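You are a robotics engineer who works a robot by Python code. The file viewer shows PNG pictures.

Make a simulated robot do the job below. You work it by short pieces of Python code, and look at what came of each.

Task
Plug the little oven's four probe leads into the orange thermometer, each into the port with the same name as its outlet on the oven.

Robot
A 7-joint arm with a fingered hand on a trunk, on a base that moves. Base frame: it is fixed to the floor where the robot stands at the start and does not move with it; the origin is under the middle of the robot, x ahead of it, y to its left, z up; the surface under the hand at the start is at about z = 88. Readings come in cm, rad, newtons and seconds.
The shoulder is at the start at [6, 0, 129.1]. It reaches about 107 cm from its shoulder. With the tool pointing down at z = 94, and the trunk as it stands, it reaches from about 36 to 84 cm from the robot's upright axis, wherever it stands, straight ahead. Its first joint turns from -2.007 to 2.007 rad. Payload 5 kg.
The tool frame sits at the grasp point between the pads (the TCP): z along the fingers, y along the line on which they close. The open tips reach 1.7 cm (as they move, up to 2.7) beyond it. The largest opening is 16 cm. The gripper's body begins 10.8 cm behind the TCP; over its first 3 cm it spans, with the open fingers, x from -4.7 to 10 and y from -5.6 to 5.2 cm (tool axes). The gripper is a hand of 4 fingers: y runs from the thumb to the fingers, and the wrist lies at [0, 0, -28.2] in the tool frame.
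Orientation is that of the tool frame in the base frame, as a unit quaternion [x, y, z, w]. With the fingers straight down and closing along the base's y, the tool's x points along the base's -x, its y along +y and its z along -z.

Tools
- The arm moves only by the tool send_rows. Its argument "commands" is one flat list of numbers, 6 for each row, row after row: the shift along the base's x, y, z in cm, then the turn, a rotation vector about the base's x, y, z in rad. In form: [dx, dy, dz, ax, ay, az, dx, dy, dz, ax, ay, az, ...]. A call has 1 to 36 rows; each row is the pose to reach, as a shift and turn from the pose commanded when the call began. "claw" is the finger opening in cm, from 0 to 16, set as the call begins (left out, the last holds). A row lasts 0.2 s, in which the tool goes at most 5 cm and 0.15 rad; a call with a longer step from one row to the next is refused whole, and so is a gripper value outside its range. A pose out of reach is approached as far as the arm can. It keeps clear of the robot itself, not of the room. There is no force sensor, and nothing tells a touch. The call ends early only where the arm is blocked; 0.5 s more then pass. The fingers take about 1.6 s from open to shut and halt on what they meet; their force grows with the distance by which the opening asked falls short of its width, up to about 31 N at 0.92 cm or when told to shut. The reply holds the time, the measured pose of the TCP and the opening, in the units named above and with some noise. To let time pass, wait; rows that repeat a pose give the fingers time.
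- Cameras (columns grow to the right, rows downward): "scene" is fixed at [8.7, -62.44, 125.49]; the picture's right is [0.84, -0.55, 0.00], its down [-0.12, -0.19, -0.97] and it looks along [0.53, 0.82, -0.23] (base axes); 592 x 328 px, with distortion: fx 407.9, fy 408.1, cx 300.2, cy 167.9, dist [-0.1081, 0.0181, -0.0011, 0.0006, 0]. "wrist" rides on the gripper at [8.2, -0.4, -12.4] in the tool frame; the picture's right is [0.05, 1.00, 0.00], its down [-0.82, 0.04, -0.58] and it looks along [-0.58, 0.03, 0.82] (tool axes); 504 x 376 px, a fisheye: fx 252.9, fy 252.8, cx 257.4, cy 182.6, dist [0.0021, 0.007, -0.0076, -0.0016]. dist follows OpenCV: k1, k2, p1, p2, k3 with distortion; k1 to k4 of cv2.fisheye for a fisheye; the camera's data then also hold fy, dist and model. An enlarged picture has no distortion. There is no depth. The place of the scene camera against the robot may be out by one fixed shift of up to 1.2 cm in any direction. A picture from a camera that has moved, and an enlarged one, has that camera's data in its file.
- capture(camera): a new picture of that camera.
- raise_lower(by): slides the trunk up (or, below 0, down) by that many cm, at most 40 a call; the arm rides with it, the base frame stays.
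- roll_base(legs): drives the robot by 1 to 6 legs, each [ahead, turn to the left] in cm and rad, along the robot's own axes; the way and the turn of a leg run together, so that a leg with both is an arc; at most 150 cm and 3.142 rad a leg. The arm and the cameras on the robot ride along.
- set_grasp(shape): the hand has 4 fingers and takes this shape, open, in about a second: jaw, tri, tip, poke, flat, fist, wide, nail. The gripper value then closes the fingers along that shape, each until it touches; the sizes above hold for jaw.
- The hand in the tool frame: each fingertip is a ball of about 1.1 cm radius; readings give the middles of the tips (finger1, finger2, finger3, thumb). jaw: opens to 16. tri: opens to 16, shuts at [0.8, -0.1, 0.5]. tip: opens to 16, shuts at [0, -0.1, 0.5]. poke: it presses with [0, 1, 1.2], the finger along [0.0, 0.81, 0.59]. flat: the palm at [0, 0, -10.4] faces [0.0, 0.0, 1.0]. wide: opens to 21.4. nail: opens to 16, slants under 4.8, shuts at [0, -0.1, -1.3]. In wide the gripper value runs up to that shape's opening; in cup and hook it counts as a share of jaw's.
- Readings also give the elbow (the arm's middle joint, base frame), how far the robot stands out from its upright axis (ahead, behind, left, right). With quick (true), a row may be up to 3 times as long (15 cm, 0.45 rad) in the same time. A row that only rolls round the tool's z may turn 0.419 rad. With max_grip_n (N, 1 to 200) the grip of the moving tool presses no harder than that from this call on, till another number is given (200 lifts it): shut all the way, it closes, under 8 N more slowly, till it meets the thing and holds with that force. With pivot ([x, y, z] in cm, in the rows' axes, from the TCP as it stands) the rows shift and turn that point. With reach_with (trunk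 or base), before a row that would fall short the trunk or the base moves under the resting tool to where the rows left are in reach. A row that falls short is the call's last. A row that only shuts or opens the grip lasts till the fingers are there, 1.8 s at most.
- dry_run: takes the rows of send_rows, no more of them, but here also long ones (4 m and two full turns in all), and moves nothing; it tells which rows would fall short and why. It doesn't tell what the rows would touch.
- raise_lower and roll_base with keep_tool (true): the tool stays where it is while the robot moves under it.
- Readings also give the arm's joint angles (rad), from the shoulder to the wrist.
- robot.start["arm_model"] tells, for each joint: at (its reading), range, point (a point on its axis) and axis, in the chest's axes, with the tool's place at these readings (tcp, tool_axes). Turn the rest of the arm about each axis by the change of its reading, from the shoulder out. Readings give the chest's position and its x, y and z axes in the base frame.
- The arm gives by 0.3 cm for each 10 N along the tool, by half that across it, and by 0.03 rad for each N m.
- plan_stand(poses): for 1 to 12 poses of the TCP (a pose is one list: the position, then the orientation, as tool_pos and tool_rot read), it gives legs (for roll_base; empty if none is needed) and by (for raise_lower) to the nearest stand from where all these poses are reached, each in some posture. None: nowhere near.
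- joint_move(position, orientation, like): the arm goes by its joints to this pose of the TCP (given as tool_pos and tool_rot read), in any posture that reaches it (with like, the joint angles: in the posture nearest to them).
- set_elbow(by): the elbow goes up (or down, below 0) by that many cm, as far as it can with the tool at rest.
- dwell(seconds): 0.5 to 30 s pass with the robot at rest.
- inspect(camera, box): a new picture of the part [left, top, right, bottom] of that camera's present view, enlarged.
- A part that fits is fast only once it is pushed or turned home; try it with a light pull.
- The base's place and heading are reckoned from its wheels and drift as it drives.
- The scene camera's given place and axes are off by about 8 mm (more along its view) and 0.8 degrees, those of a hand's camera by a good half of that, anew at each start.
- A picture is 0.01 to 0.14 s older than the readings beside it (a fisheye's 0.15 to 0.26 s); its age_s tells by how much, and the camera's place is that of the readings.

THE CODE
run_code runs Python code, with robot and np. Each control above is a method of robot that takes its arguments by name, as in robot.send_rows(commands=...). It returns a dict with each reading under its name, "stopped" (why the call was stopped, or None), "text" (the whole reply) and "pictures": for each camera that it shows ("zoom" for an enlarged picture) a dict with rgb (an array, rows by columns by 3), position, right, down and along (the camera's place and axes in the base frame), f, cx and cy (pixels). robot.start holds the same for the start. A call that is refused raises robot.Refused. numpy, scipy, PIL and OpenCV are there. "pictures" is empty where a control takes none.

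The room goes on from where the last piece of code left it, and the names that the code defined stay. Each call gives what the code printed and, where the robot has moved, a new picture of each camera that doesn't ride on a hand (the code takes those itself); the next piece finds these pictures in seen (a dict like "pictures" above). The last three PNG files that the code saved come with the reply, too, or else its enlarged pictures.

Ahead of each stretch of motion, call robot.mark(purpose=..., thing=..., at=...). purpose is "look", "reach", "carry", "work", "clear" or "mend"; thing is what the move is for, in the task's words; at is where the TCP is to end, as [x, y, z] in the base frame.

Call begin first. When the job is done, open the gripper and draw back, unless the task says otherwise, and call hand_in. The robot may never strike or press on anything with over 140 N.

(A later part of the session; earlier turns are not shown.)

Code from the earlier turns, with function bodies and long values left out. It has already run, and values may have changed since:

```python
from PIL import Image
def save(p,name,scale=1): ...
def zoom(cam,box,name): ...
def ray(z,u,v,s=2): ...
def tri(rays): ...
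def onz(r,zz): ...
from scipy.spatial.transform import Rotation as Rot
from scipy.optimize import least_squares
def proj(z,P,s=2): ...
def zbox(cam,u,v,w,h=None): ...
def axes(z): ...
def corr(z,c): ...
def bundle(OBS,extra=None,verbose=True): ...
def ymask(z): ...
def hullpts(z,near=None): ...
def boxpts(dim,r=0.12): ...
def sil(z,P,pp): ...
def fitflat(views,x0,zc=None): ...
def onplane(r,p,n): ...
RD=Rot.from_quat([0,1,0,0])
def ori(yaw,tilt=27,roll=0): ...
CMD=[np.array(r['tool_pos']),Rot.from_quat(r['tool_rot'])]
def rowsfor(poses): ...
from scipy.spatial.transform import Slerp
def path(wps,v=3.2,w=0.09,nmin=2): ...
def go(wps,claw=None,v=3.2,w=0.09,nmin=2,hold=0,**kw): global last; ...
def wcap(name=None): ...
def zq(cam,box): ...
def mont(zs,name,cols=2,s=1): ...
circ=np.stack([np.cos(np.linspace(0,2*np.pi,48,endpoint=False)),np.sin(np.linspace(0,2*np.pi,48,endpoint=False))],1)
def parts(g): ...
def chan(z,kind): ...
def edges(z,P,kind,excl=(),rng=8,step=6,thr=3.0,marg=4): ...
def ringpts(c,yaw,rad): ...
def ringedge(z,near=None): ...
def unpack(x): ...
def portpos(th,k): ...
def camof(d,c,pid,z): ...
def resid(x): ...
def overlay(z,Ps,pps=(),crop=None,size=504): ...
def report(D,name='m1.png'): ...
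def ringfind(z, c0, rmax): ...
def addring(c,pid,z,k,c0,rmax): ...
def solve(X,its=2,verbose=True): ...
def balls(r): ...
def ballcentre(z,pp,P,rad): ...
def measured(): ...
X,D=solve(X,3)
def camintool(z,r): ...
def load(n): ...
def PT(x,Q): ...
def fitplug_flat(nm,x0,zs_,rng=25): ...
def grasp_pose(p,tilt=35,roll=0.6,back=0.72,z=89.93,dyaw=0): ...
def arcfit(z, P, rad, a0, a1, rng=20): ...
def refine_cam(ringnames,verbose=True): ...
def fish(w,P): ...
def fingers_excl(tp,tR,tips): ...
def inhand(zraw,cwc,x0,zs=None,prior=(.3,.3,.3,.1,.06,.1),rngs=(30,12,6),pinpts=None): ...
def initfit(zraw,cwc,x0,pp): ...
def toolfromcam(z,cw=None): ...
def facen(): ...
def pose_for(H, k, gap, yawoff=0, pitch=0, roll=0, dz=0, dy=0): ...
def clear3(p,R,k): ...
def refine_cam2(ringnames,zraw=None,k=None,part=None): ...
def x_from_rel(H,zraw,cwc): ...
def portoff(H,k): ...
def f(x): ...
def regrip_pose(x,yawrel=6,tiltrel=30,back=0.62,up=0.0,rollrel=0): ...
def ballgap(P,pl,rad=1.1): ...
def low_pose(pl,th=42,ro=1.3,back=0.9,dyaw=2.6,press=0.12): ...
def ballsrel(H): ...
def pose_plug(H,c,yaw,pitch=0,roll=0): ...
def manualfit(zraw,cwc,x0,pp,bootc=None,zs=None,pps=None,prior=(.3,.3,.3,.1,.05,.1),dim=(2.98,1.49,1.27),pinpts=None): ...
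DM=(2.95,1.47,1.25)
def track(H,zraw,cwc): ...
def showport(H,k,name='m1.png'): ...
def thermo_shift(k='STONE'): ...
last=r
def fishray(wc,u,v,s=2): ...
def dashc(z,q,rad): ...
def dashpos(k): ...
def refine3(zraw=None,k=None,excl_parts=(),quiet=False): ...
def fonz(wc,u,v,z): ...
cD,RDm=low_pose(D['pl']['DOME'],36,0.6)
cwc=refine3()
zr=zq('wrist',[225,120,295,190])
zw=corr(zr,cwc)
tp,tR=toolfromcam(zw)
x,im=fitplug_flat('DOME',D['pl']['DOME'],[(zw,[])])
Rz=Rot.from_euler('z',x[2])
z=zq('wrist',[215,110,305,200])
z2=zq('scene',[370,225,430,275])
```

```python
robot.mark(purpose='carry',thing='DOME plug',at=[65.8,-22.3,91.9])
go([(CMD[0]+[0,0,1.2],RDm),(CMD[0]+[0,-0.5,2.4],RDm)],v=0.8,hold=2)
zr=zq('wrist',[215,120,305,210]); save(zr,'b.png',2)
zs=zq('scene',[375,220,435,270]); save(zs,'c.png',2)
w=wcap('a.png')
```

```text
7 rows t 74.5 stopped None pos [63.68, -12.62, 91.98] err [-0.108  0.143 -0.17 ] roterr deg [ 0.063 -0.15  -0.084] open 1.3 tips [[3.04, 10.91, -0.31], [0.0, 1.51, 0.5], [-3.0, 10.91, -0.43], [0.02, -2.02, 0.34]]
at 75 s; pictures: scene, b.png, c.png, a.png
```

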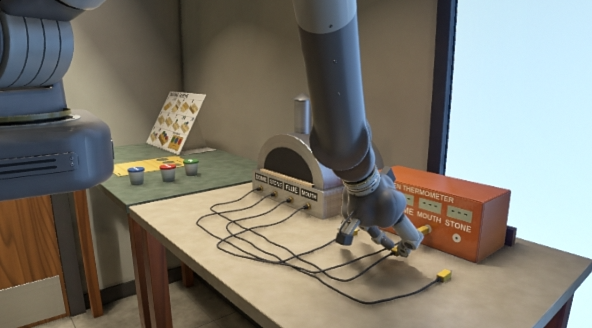

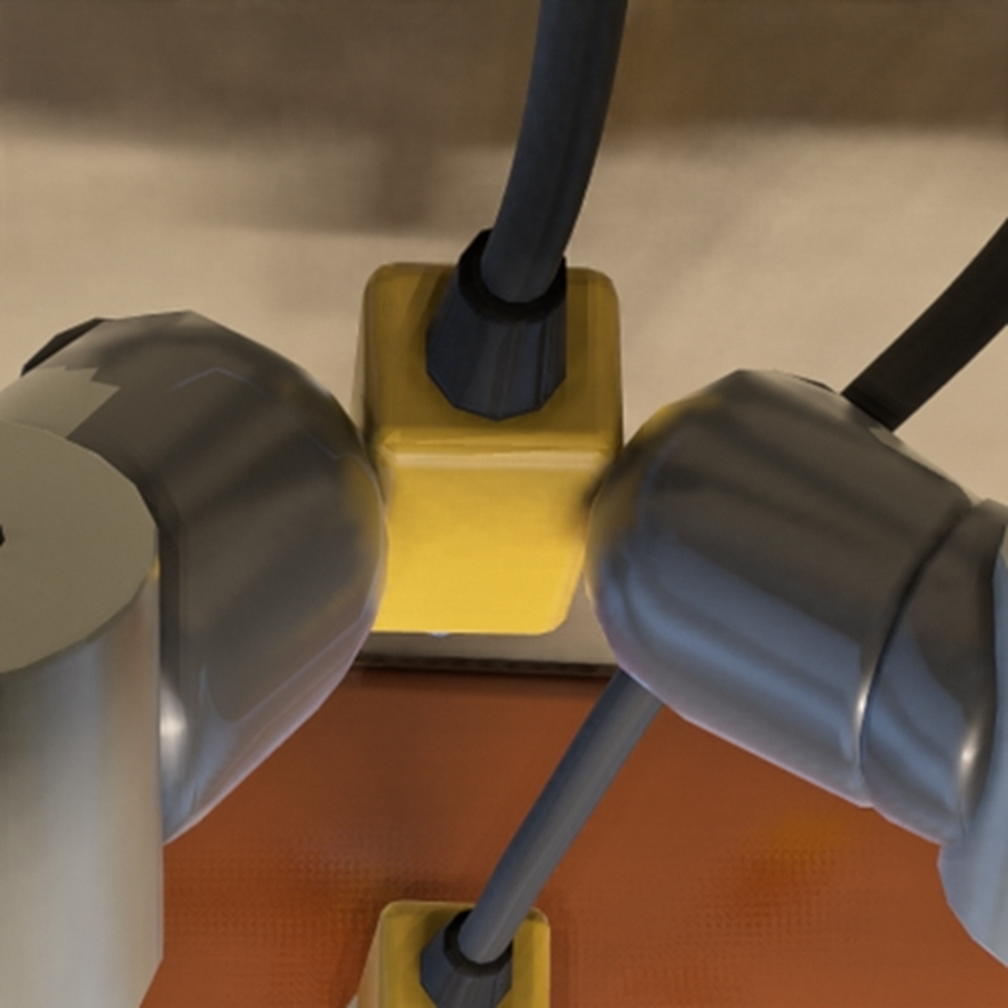

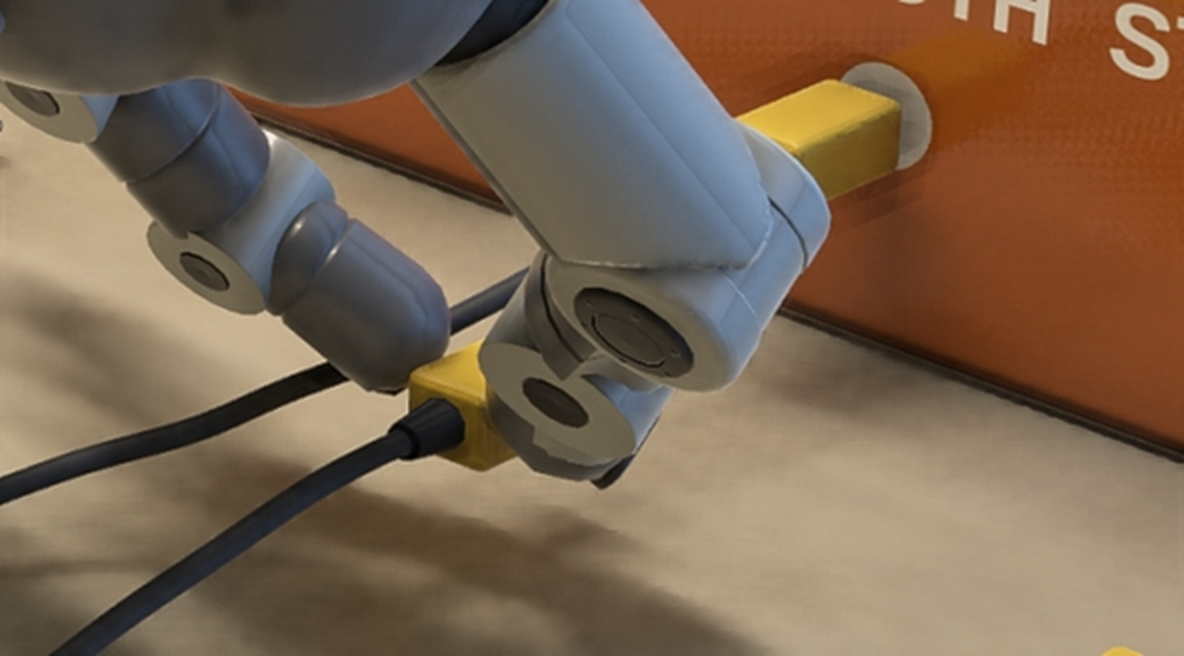

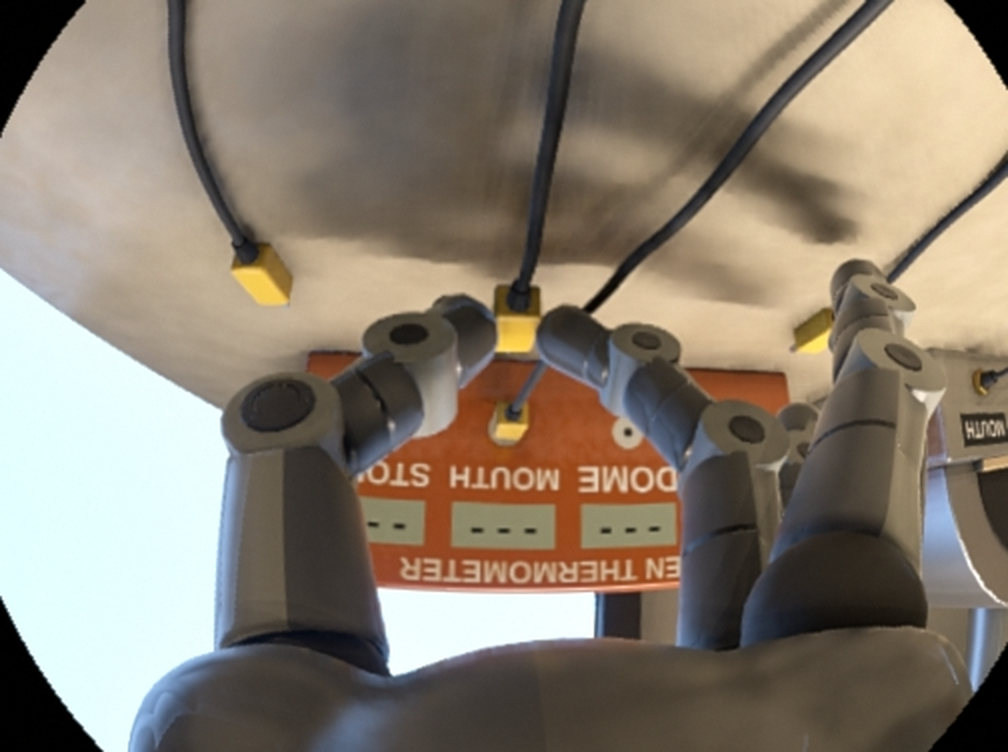

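```python
cwc=refine3()
pp=[(390,263),(440,264),(585,269),(619,310),(622,400),(362,300),(353,400),(400,631),(500,634),(540,634),(576,592),(370,276),(610,281),(564,622)]
x0=[65.0,-12.75,90.6,0.15,0,0]
H=manualfit(zr,cwc,x0,pp,bootc=[(497,350),(513,272)],dim=DM); ballsrel(H)
Image.fromarray(H['ims'][0]).save('a.png')
uv=fish(corr(w,cwc),np.array([67.1,-22.24,88.6])); zf=zq('wrist',zbox('w',uv[0],uv[1],70)); zsf=zq('scene',[420,255,470,295])
x,im=fitplug_flat('FLUE',D['pl']['FLUE'],[(corr(zf,cwc),[])]); Image.fromarray(im[0]).save('b.png')
x2,im=fitplug_flat('FLUE',D['pl']['FLUE'],[(corr(zsf,D['cs']),[])]); Image.fromarray(im[0]).save('c.png')
```

```text
cam dp [-0.028 -0.034 -0.101 -0.    -0.001  0.   ] dashes 8 [0.   0.   0.   0.01 0.01 0.   0.   0.  ] [('DOME', 99, 0.64), ('MOUTH', 80, 0.51)]
plug [ 65.161 -12.659  90.531] yaw,pitch,roll [ 6.603 -1.095 -2.195] +- [0.186 0.348 0.443] res [ 0.  0. -1.  2.  1.  3.  0. -1.  0.  0.  1. -1. -3. -0. -1.  2. -0.  2.  1.  0. -0. -1. -1. -1.  0.  0.  0.] tip [ 68.007 -12.33   90.586]
tool by vision [ 63.775 -12.758  91.917] vs cmd [-0.013  0.005 -0.234] [ 0.043 -0.146 -0.093]
in tool [-0.302 -0.138  1.935] [-176.934  -34.989  175.379] tip in tool [-2.646 -0.263  3.577]
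thumb, finger in plug frame [-1.095 -1.986  1.023] [-1.142  1.547  1.08 ]
FLUE [ 67.137 -22.24    0.112] yaw deg 6.4233338174567125 2.39576611866804 [146]
FLUE [ 67.089 -22.25    0.144] yaw deg 8.276750371697426 1.0533520100676168 [96]
at 75 s; pictures: a.png, b.png, c.png
```

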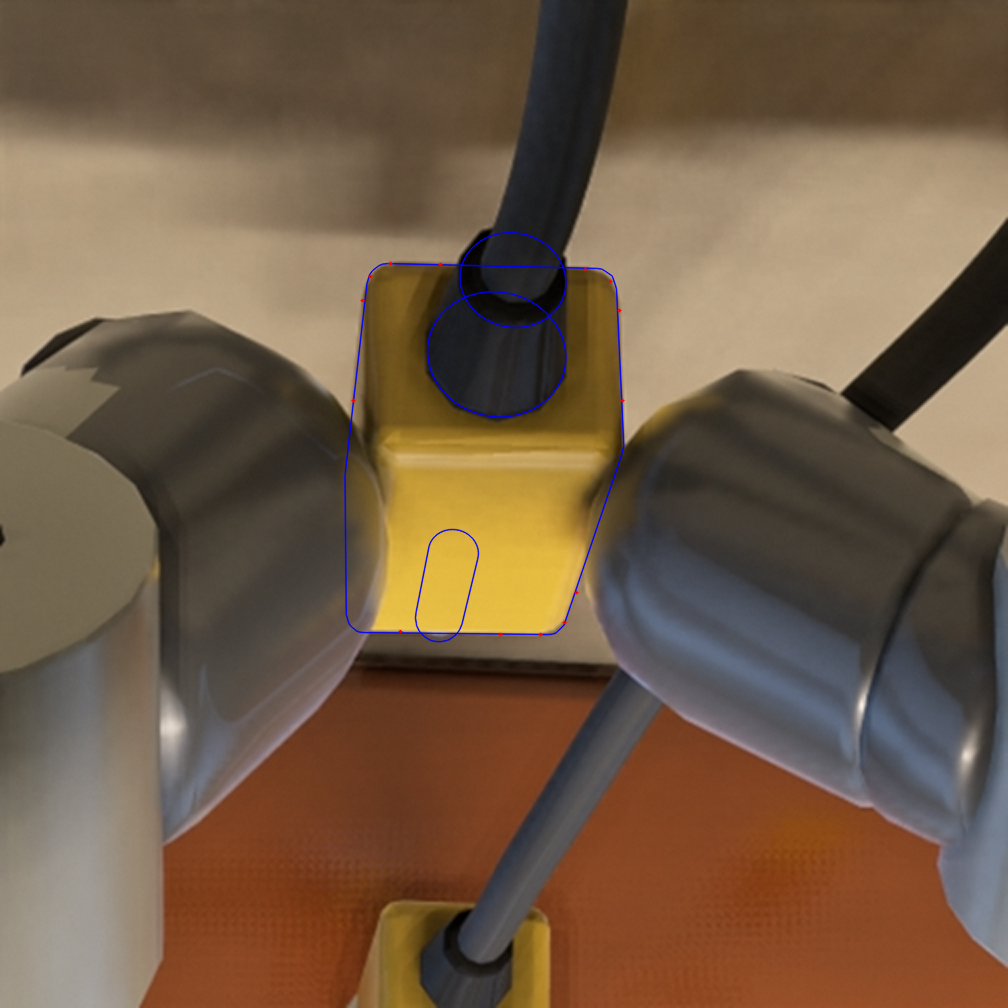

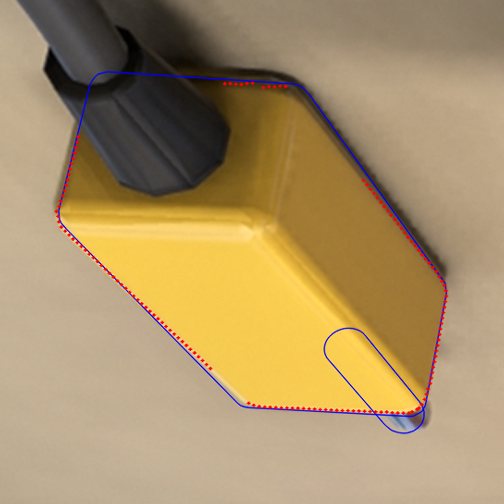

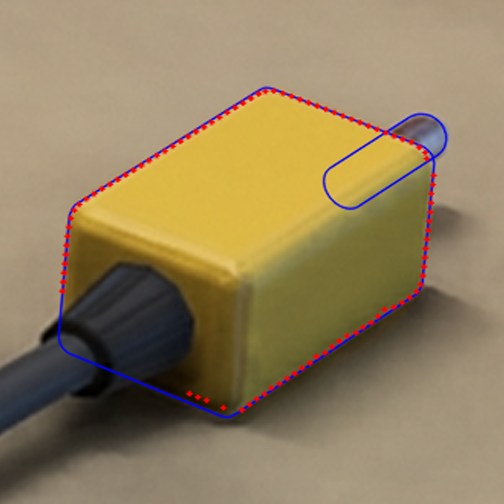

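```python
D['pl']['FLUE']=np.array([67.11,-22.245,0.13])
pS,RS=pose_plug(H,[67.31,-22.22,90.45],7.5,0,2.0); print(pS,np.degrees((RS*RD.inv()).as_euler('ZYX')))
pS=pS+[-0.05,0.05,0.15]
def mid(Ra,Rb,f): return Slerp([0,1],Rot.concatenate([Ra,Rb]))(f)
wps=[(np.array([64.3,-15.8,92.9]),mid(CMD[1],RS,0.6)),(np.array([65.4,-20.3,93.3]),RS),(pS+[0,0,0.7],RS),(pS,RS)]
for p,R in wps: print(p, 'f1',p+R.apply(last['fingertips'][0]))
robot.mark(purpose='carry',thing='DOME plug',at=[float(v) for v in pS])
go(wps,v=1.8,hold=2)
zr=zq('wrist',[215,110,305,200]); save(zr,'b.png',2)
zs=zq('scene',[415,245,475,295]); save(zs,'c.png',2)
w=wcap('a.png')
```

```text
[ 65.965 -22.439  91.862] [  6.596 -35.096   5.941]
[ 64.3 -15.8  92.9] f1 [59.834 -5.428 91.988]
[ 65.4 -20.3  93.3] f1 [60.865 -9.933 92.728]
[ 65.915 -22.389  92.712] f1 [ 61.38  -12.022  92.141]
[ 65.915 -22.389  92.012] f1 [ 61.38  -12.022  91.441]
11 rows t 77.0 stopped None pos [65.96, -22.17, 91.83] err [ 0.045  0.219 -0.182] roterr deg [-0.    -0.263 -0.184] open 1.36 tips [[3.05, 10.99, -0.4], [0.0, 1.51, 0.5], [-3.01, 10.98, -0.43], [-0.04, -1.83, 0.42]]
at 77 s; pictures: scene, b.png, c.png, a.png
```

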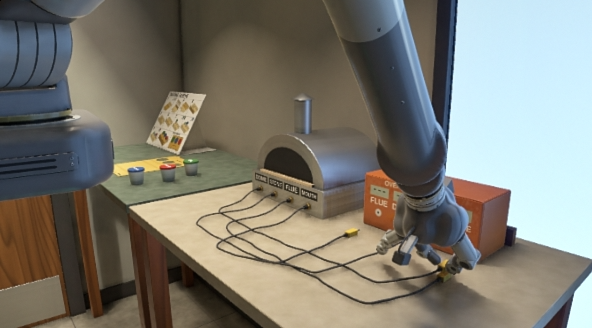

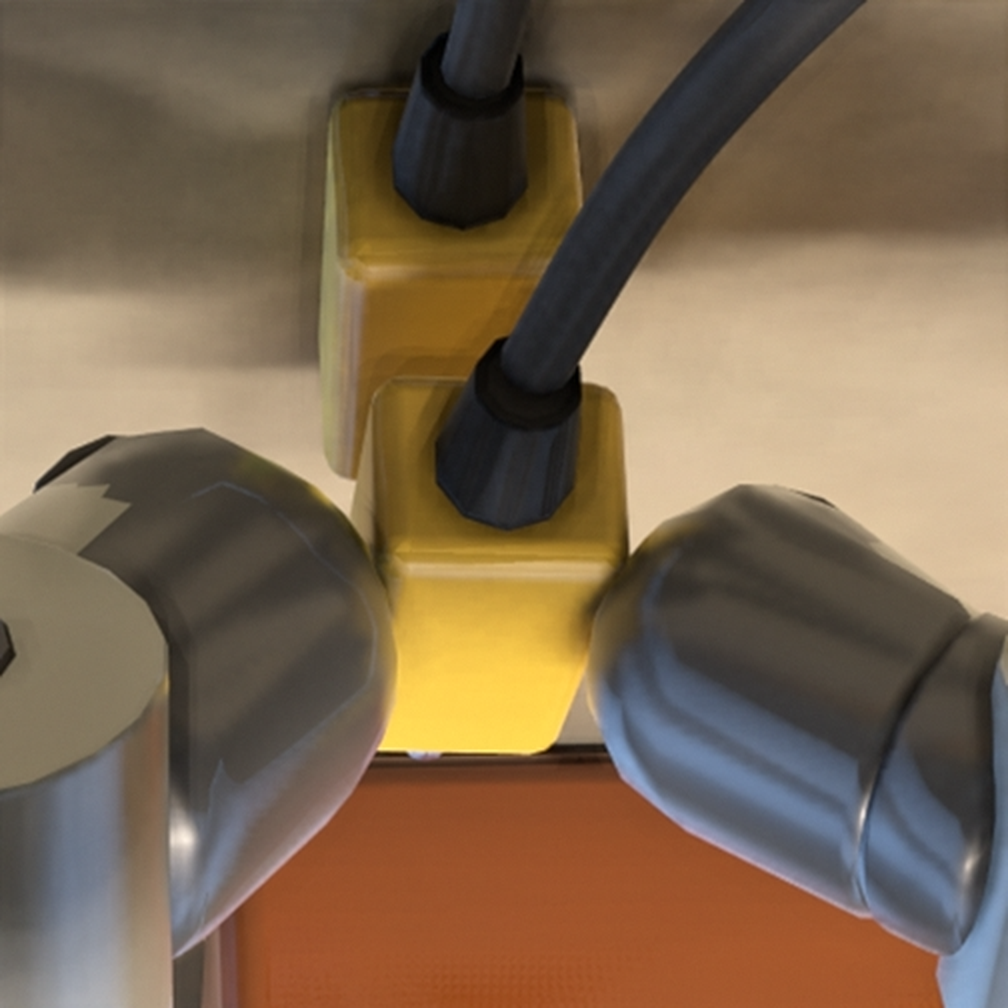

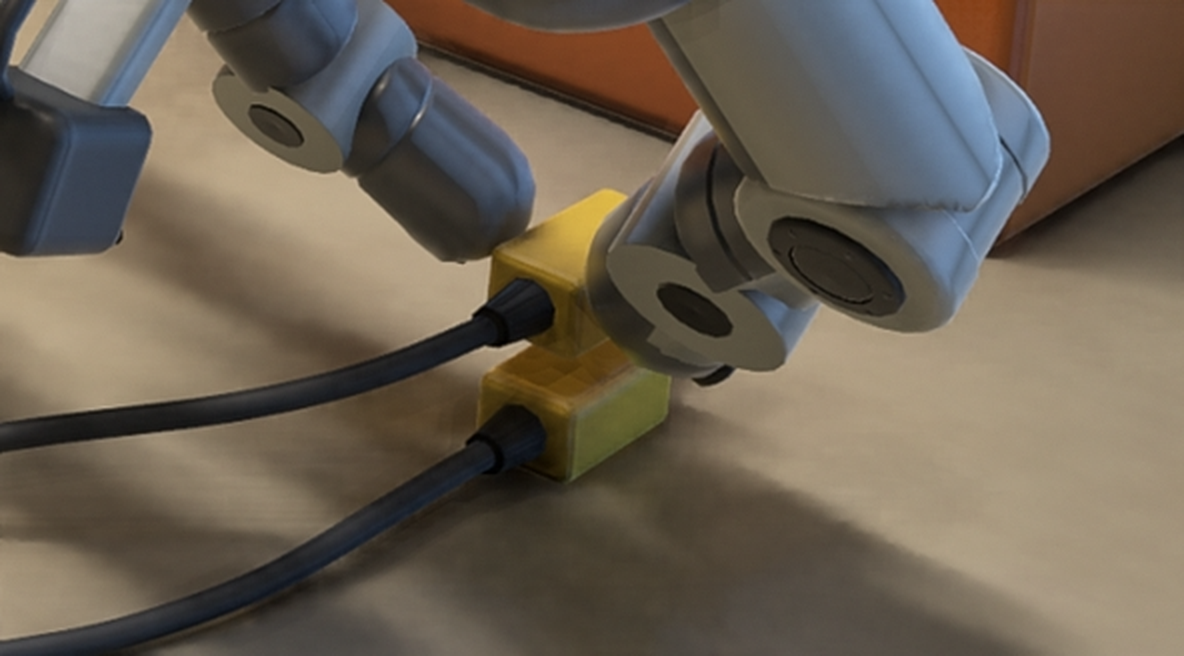

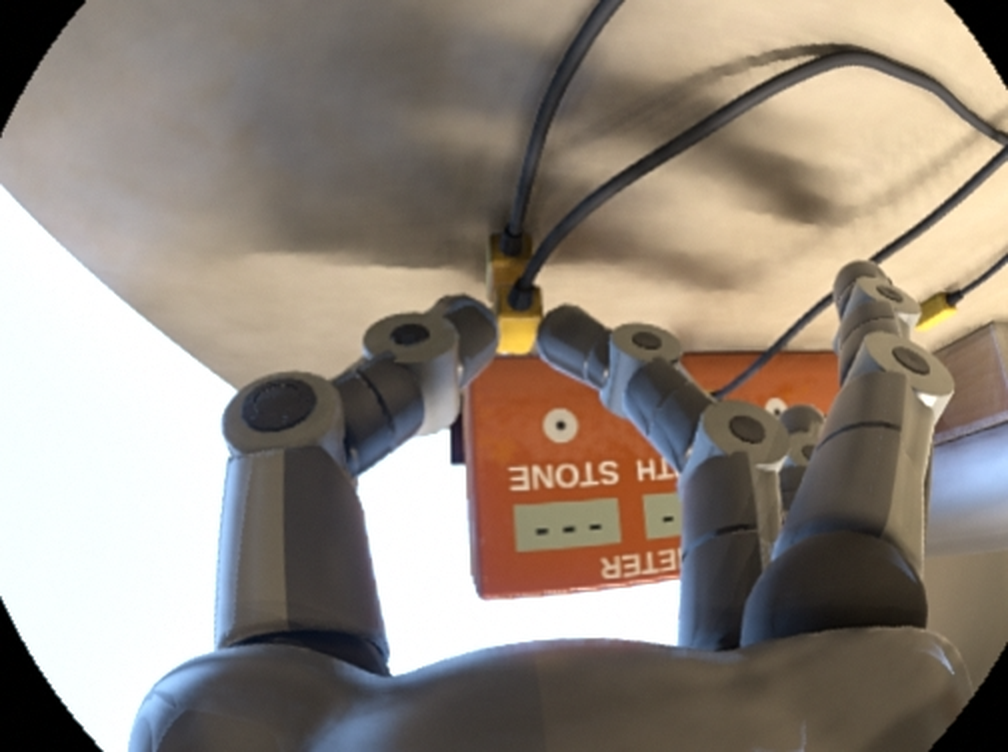

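```python
cwc=refine3()
pp=[(395,378),(450,378),(598,386),(622,415),(629,520),(368,420),(352,510),(400,751),(480,753),(535,753),(578,690),(557,735),(378,387),(615,394)]
H=manualfit(zr,cwc,x_from_rel(H,zr,cwc),pp,bootc=[(508,460),(528,380)],dim=DM); ballsrel(H)
zw=corr(zr,cwc)
ppl=np.array([(352,93),(545,91),(577,125),(581,190),(328,130),(322,270),(320,370),(330,455),(345,478)],float)
f=lambda y: sil(zw,Rot.from_euler('z',y[2]).apply(boxpts(DM))+[y[0],y[1],88.605],ppl)
s_=least_squares(lambda y:np.r_[f(y),(y[2]-0.13)/0.02],D['pl']['FLUE']); print(s_.x,np.degrees(s_.x[2]),s_.fun.round(0))
xl=s_.x; Pl=Rot.from_euler('z',xl[2]).apply(boxpts(DM))+[xl[0],xl[1],88.605]
Image.fromarray(overlay(zw,[Pl,PT(H['x'],boxpts(DM))],[ppl,np.array(pp,float)])).save('a.png')
Image.fromarray(overlay(corr(zs,D['cs']),[Pl,PT(H['x'],boxpts(DM))])).save('b.png')
print('top in lower frame',Rot.from_euler('z',xl[2]).inv().apply(H['x'][:3]-[xl[0],xl[1],88.605]))
for u,v in [(835,297),(880,258),(940,210),(770,355)]:
    r_=fishray(corr(w,cwc),u,v); print([onz(r_,zz).round(1) for zz in (89,90,91)])
```

```text
cam dp [ 0.038 -0.077 -0.076 -0.001  0.002 -0.   ] dashes 4 [0.01 0.01 0.01 0.  ] [('DOME', 58, 0.49), ('STONE', 162, 0.52)]
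plug [ 67.316 -22.131  90.496] yaw,pitch,roll [ 4.77  -1.845  1.104] +- [0.212 0.36  0.451] res [-1.  1. -3.  1.  1.  2.  0. -1.  0. -0.  1. -0.  0. -2. -2.  3.  1.  2.  0. -0.  0. -1. -1. -0.  0.  0.  0.] tip [ 70.17  -21.893  90.588]
tool by vision [ 65.936 -22.344  91.898] vs cmd [ 0.021  0.045 -0.115] [ 0.077 -0.352 -0.135]
in tool [-0.324 -0.147  1.947] [-174.063  -33.178  172.793] tip in tool [-2.709 -0.395  3.515]
thumb, finger in plug frame [-0.926 -1.843  0.995] [-1.205  1.484  1.136]
[ 67.123 -22.252   0.142] 8.132374047251378 [-2. -1.  2.  1.  3.  2.  2. -4. -3.  1.]
top in lower frame [0.208 0.092 1.891]
[array([65.9, -7.4, 89. ]), array([64.3, -9.6, 90. ]), array([ 62.6, -11.8,  91. ])]
[array([62.4, -8.2, 89. ]), array([ 61.1, -10.3,  90. ]), array([ 59.9, -12.4,  91. ])]
[array([58.7, -8.5, 89. ]), array([ 57.9, -10.6,  90. ]), array([ 57.1, -12.6,  91. ])]
[array([73.4, -5.3, 89. ]), array([70.9, -7.8, 90. ]), array([ 68.4, -10.2,  91. ])]
at 77 s; pictures: a.png, b.png
```

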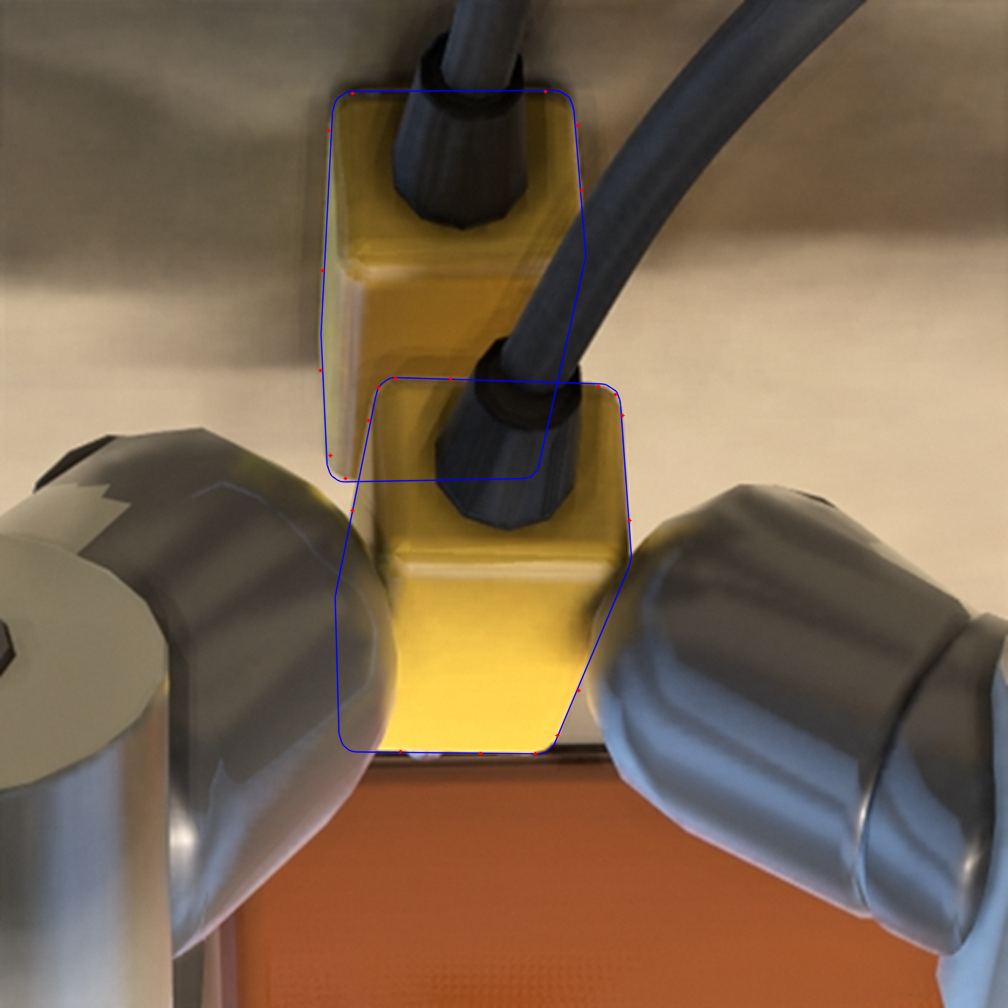

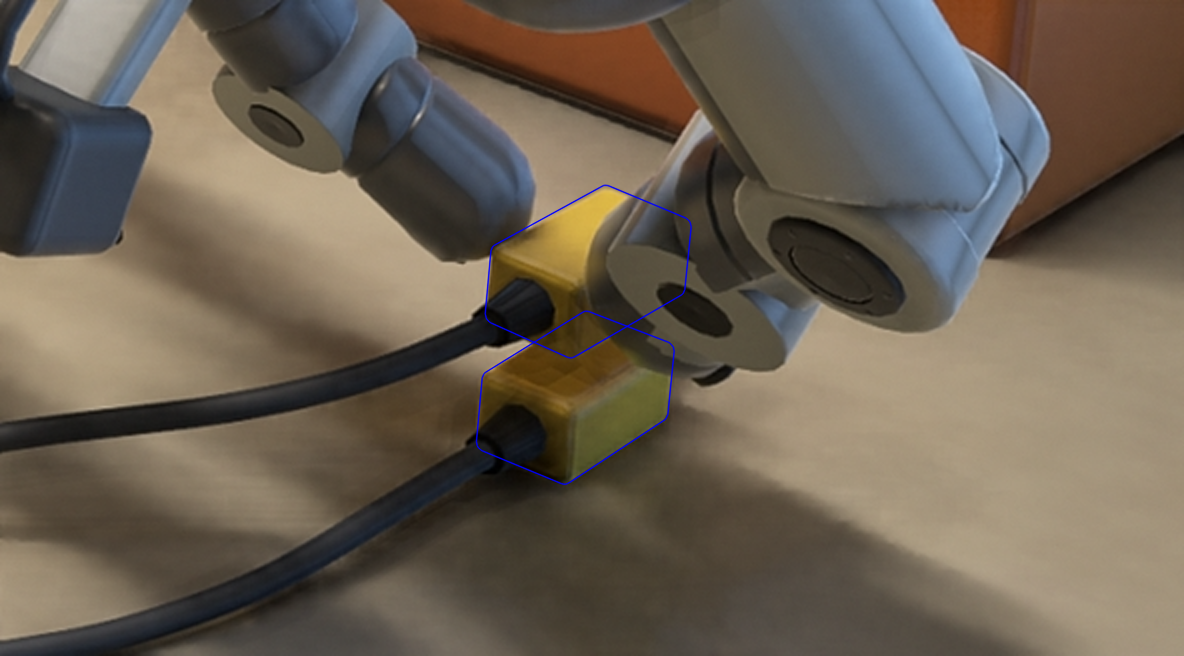

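```python
pc=np.array([0,-0.17,0.46]); ax=Rot.from_euler('z',0.13).apply([1,0,0]); lf=Rot.from_euler('z',0.13).apply([0,1,0])
p0,R0=CMD[0].copy(),CMD[1]
def seatpose(dz,dx,dt,dro=0,dy=0):
    R=Rot.from_rotvec(ax*np.radians(dro))*R0*Rot.from_euler('y',-dt,degrees=True)
    return p0+R0.apply(pc)+[0,0,-dz]+dx*ax+dy*lf-R.apply(pc),R
wps=[seatpose(0.72,0,0,0,-0.08),seatpose(1.15,0.15,4.5,0.3,-0.08),seatpose(1.62,0.3,11,0.8,-0.08)]
for p,R in wps: print(p,np.degrees((R*RD.inv()).as_euler('ZXY')),'f1',p+R.apply(last['fingertips'][0]),'cam',p+R.apply([10,0,-10.8]))
```

```text
[ 65.925 -22.468  91.292] [ 10.02    4.858 -35.241] f1 [ 61.318 -12.039  90.795] cam [ 51.791 -25.228  94.332]
[ 66.046 -22.454  90.841] [ 10.021   5.157 -39.755] f1 [ 61.554 -11.983  90.193] cam [ 51.704 -25.163  92.741]
[ 66.157 -22.441  90.337] [ 10.024   5.657 -46.277] f1 [ 61.859 -11.901  89.502] cam [ 51.669 -25.025  90.573]
at 77 s; pictures: none, as the robot has not moved
```

```python
robot.mark(purpose='work',thing='DOME plug (settle it deeper between the pads)',at=[float(v) for v in wps[-1][0]])
go(wps,v=0.45,w=0.06,max_grip_n=4,hold=2)
zr=zq('wrist',[215,130,305,220]); save(zr,'b.png',2)
zs=zq('scene',[415,250,475,300]); save(zs,'c.png',2)
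w=wcap('a.png')
```

```text
10 rows t 79.0 stopped None pos [66.11, -22.34, 90.34] err [-0.047  0.101  0.003] roterr deg [ 0.069 -0.372 -0.239] open 1.29 tips [[2.98, 10.58, -0.12], [0.0, 1.49, 0.66], [-2.98, 10.59, -0.12], [-0.04, -1.83, 0.42]]
at 79 s; pictures: scene, b.png, c.png, a.png
```

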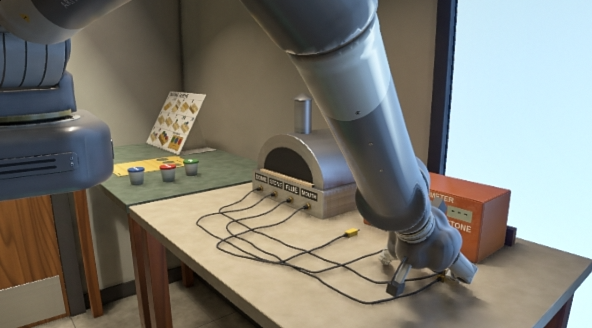

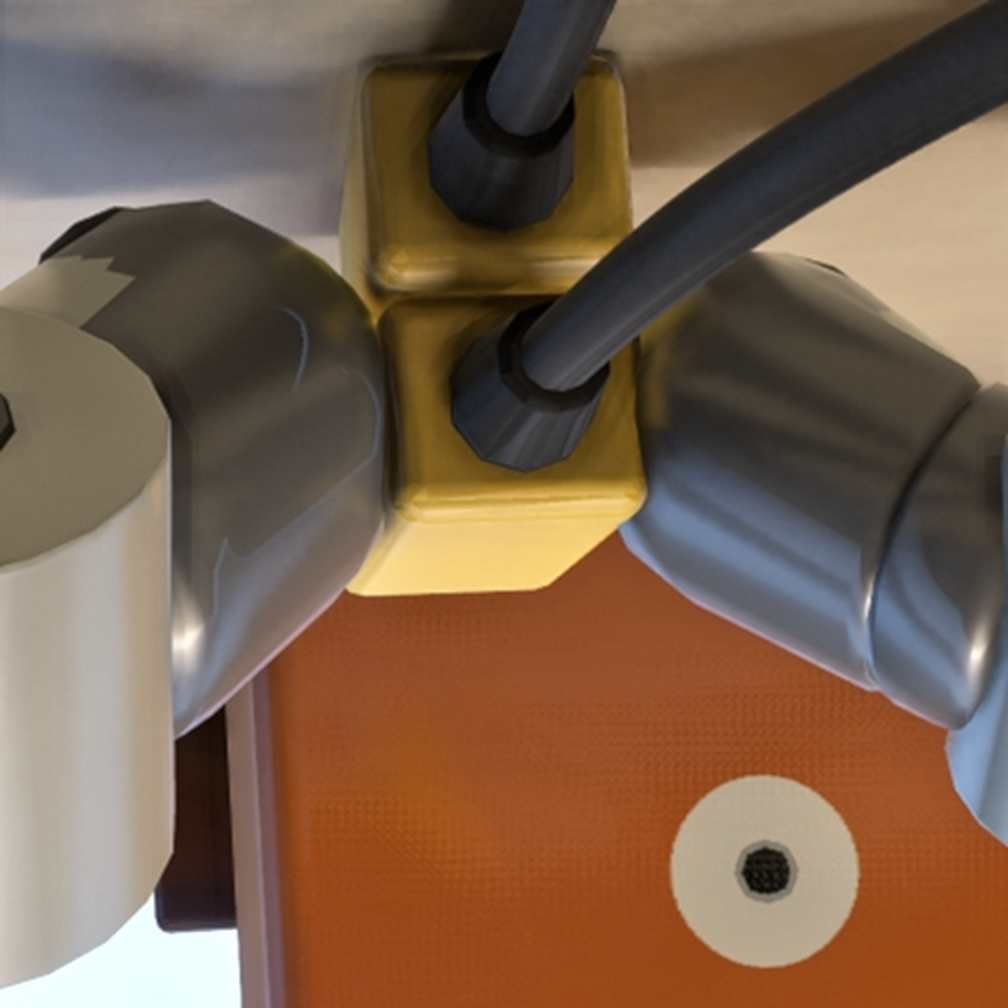

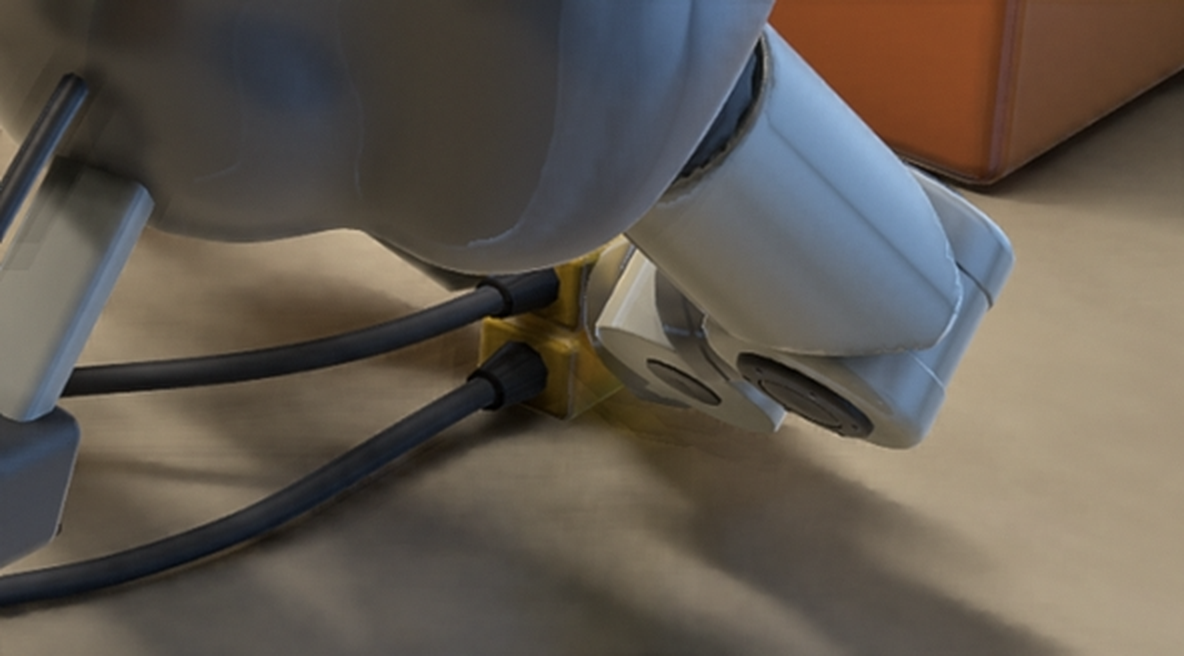

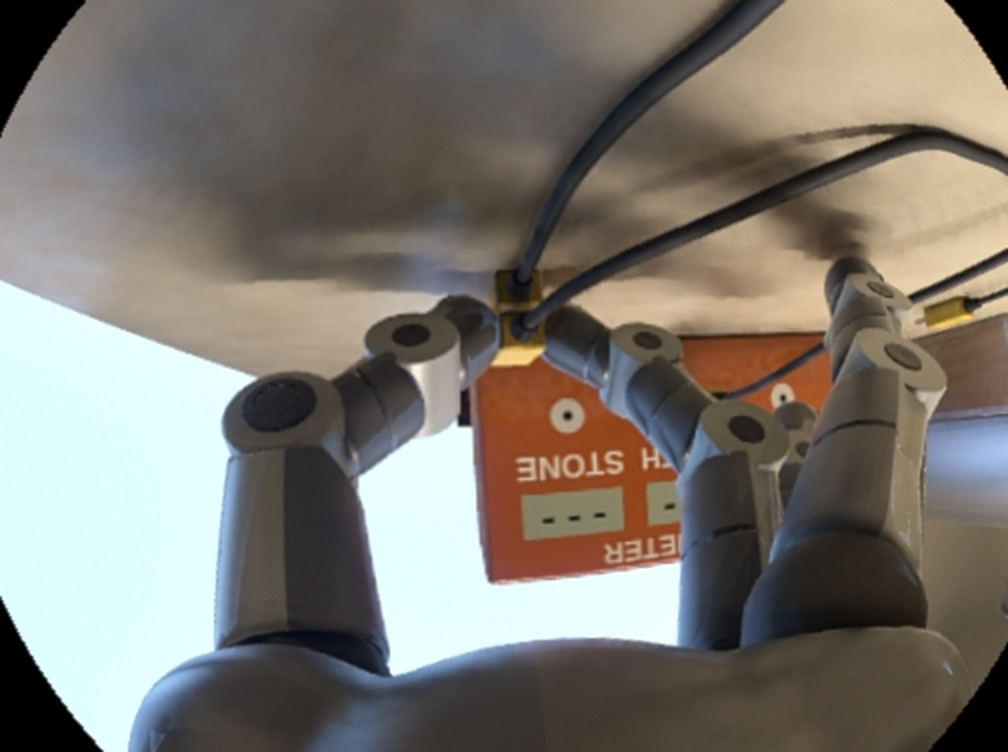

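```python
cwc=refine3()
pp=[(410,296),(480,296),(639,370),(645,470),(640,508),(600,540),(560,578),(530,590),(450,593),(370,596),(352,590),(385,330),(390,304)]
x0=[67.3,-22.13,89.86,0.08,0,0]
H=manualfit(zr,cwc,x0,pp,bootc=[(523,402),(553,357)],dim=DM,prior=(.3,.3,.05,.1,.05,.05)); ballsrel(H)
Image.fromarray(H['ims'][0]).save('a.png')
p,R=pose_for(H,'DOME',-1.39); print(p,np.degrees((R*RD.inv()).as_euler('ZXY')))
for f3 in ([-3,10.25,0.19],[-2.98,10.59,-0.12]): print((portpos(D['th'],'DOME')-(p+R.apply(f3)))@facen()-1.1)
```

```text
cam dp [-0.072 -0.062  0.105  0.001  0.002 -0.001] dashes 5 [0.18 0.   0.   0.   0.  ] [('DOME', 97, 0.57), ('STONE', 162, 0.46)]
plug [ 67.816 -22.239  89.768] yaw,pitch,roll [ 2.852 -1.468  1.915] +- [0.3   0.219 0.485] res [ 1.  1. -3. -1.  2. -1. -0. -2.  1.  3. -2. -5.  3. -1. -2. -1.  0.  3. -1. -3. -0. -1.  1.  0.  0.  0.] tip [ 70.677 -22.096  89.841]
tool by vision [ 66.163 -22.503  90.212] vs cmd [ 0.006 -0.062 -0.124] [ 0.002 -0.227 -0.08 ]
in tool [-0.833 -0.069  1.518] [-170.354  -43.923  169.349] tip in tool [-2.867 -0.415  3.505]
thumb, finger in plug frame [-1.112 -1.92   0.1  ] [-1.375  1.398  0.127]
[71.994 -4.61  92.626] [ 13.401   3.899 -44.805]
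1.0025385694924176
1.2728184054048026
at 79 s; pictures: a.png
```

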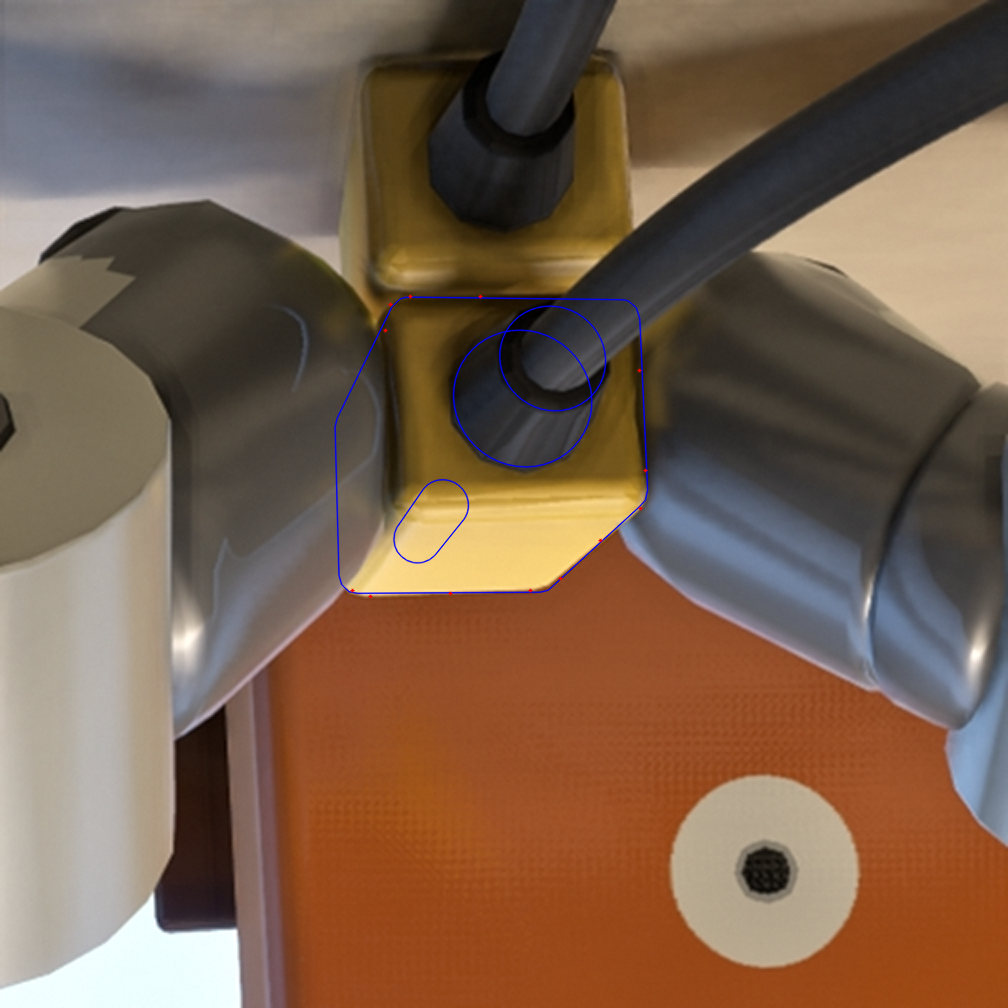

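```python
zs2=zq('scene',[432,266,456,286]); zsc=corr(zs2,D['cs'])
Pl=Rot.from_euler('z',xl[2]).apply(boxpts(DM))+[xl[0],xl[1],88.605]
boot=np.r_[np.c_[np.full(48,-1.49),circ*0.40],np.c_[np.full(48,-2.38),circ*0.29]]
xl6=np.r_[xl[:2],88.605,xl[2],0,0]
im=overlay(zsc,[Pl,PT(H['x'],boxpts(DM)),PT(H['x'],boot[48:]),PT(xl6,boot[48:]),PT(H['x'],boot[:48]),PT(xl6,boot[:48])])
Image.fromarray(np.clip(im.astype(float)*1.8,0,255).astype(np.uint8)).save('a.png')
zr2=zq('wrist',[238,130,284,190]); im=overlay(corr(zr2,cwc),[Pl,PT(H['x'],boxpts(DM))]);Image.fromarray(np.clip(im.astype(float)*1.6,0,255).astype(np.uint8)).save('b.png')
```

```text
at 79 s; pictures: a.png, b.png
```

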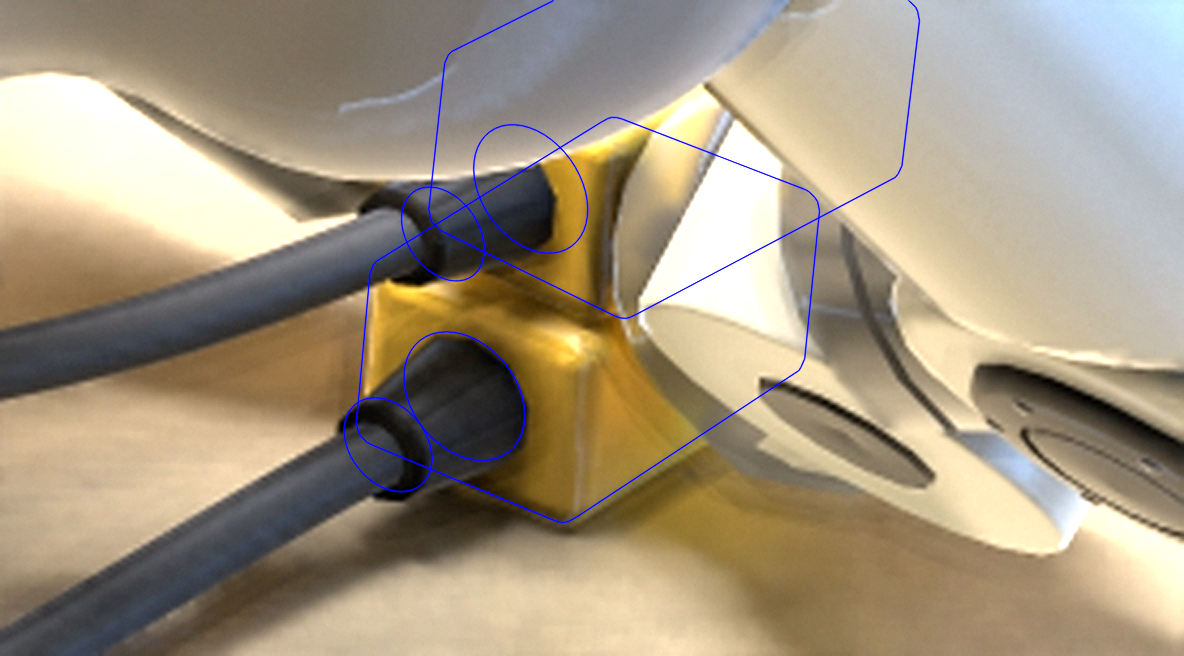

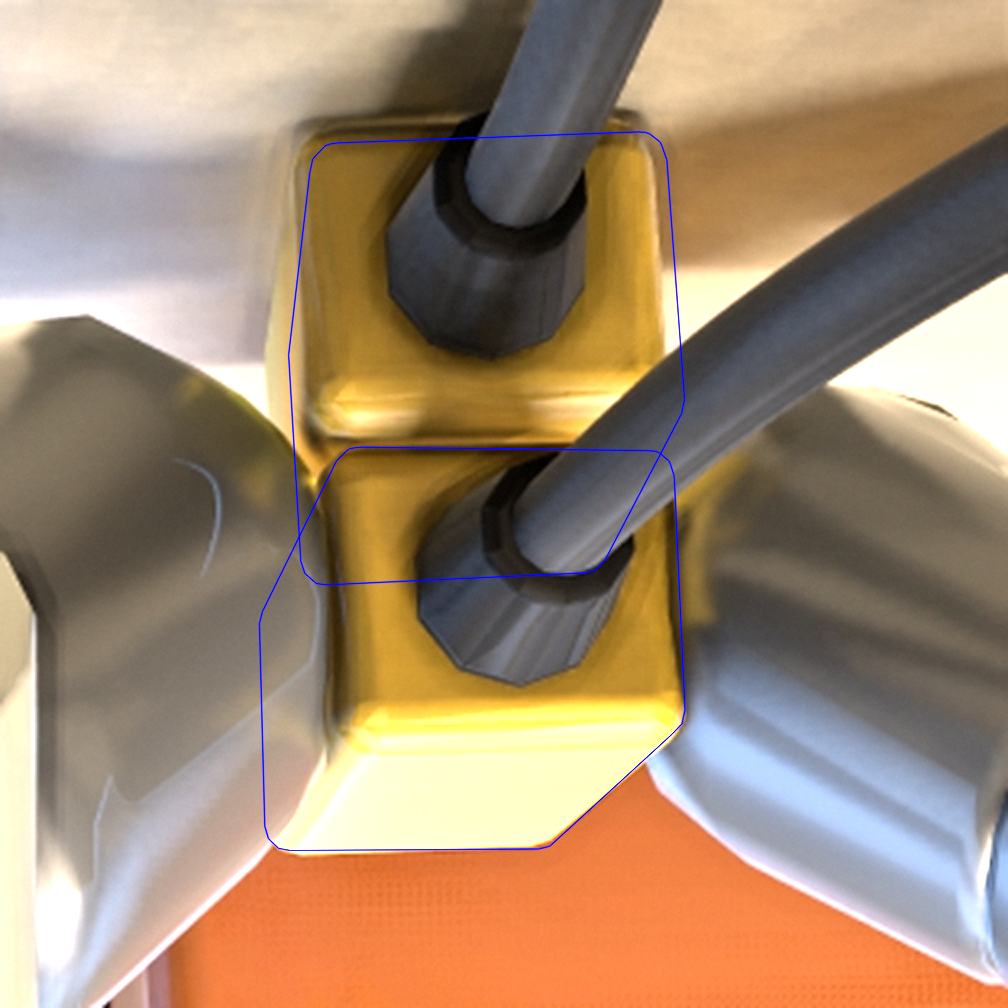

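```python
pA,RA=pose_for(H,'DOME',1.5,yawoff=-1.0,roll=0); print(pA,np.degrees((RA*RD.inv()).as_euler('ZXY')))
c=CMD[0].copy(); R0=CMD[1]
wps=[(c+[0,0,1.5],R0),(c+[-0.1,1.5,3.8],R0),(np.array([66.3,-13.0,94.8]),mid(R0,RA,0.5)),(np.array([67.6,-7.2,94.0]),RA),(pA+[0,0,0.1],RA)]
for p,R in wps: print(p.round(1),'f1',(p+R.apply([3,10.25,0.19])).round(1),'f3',(p+R.apply([-3,10.25,0.19])).round(1))
robot.mark(purpose='carry',thing='DOME plug',at=[float(v) for v in pA])
go(wps,v=2.2,claw=0,max_grip_n=15,hold=2)
zr=zq('wrist',[215,130,305,220]); save(zr,'b.png',2)
zs=zq('scene',[375,205,435,255]); save(zs,'c.png',2)
w=wcap('a.png')
```

```text
[69.109 -4.831 92.626] [ 12.401   3.899 -44.805]
[ 66.2 -22.4  91.8] f1 [ 62.4 -12.5  90.6] f3 [ 66.6 -12.2  94.9]
[ 66.1 -20.9  94.1] f1 [ 62.3 -11.   92.9] f3 [ 66.5 -10.7  97.2]
[ 66.3 -13.   94.8] f1 [62.4 -3.2 93.4] f3 [66.5 -2.7 97.7]
[67.6 -7.2 94. ] f1 [63.4  2.5 92.5] f3 [67.6  3.1 96.7]
[69.1 -4.8 92.7] f1 [64.9  4.9 91.2] f3 [69.2  5.5 95.4]
16 rows t 82.6 stopped None pos [69.2, -4.7, 92.53] err [ 0.091  0.131 -0.196] roterr deg [ 0.205 -0.152 -0.296] open 1.24 tips [[2.9, 9.47, 0.38], [0.01, 1.37, 0.71], [-2.96, 9.49, 0.35], [-0.04, -1.83, 0.42]]
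at 83 s; pictures: scene, b.png, c.png, a.png
```

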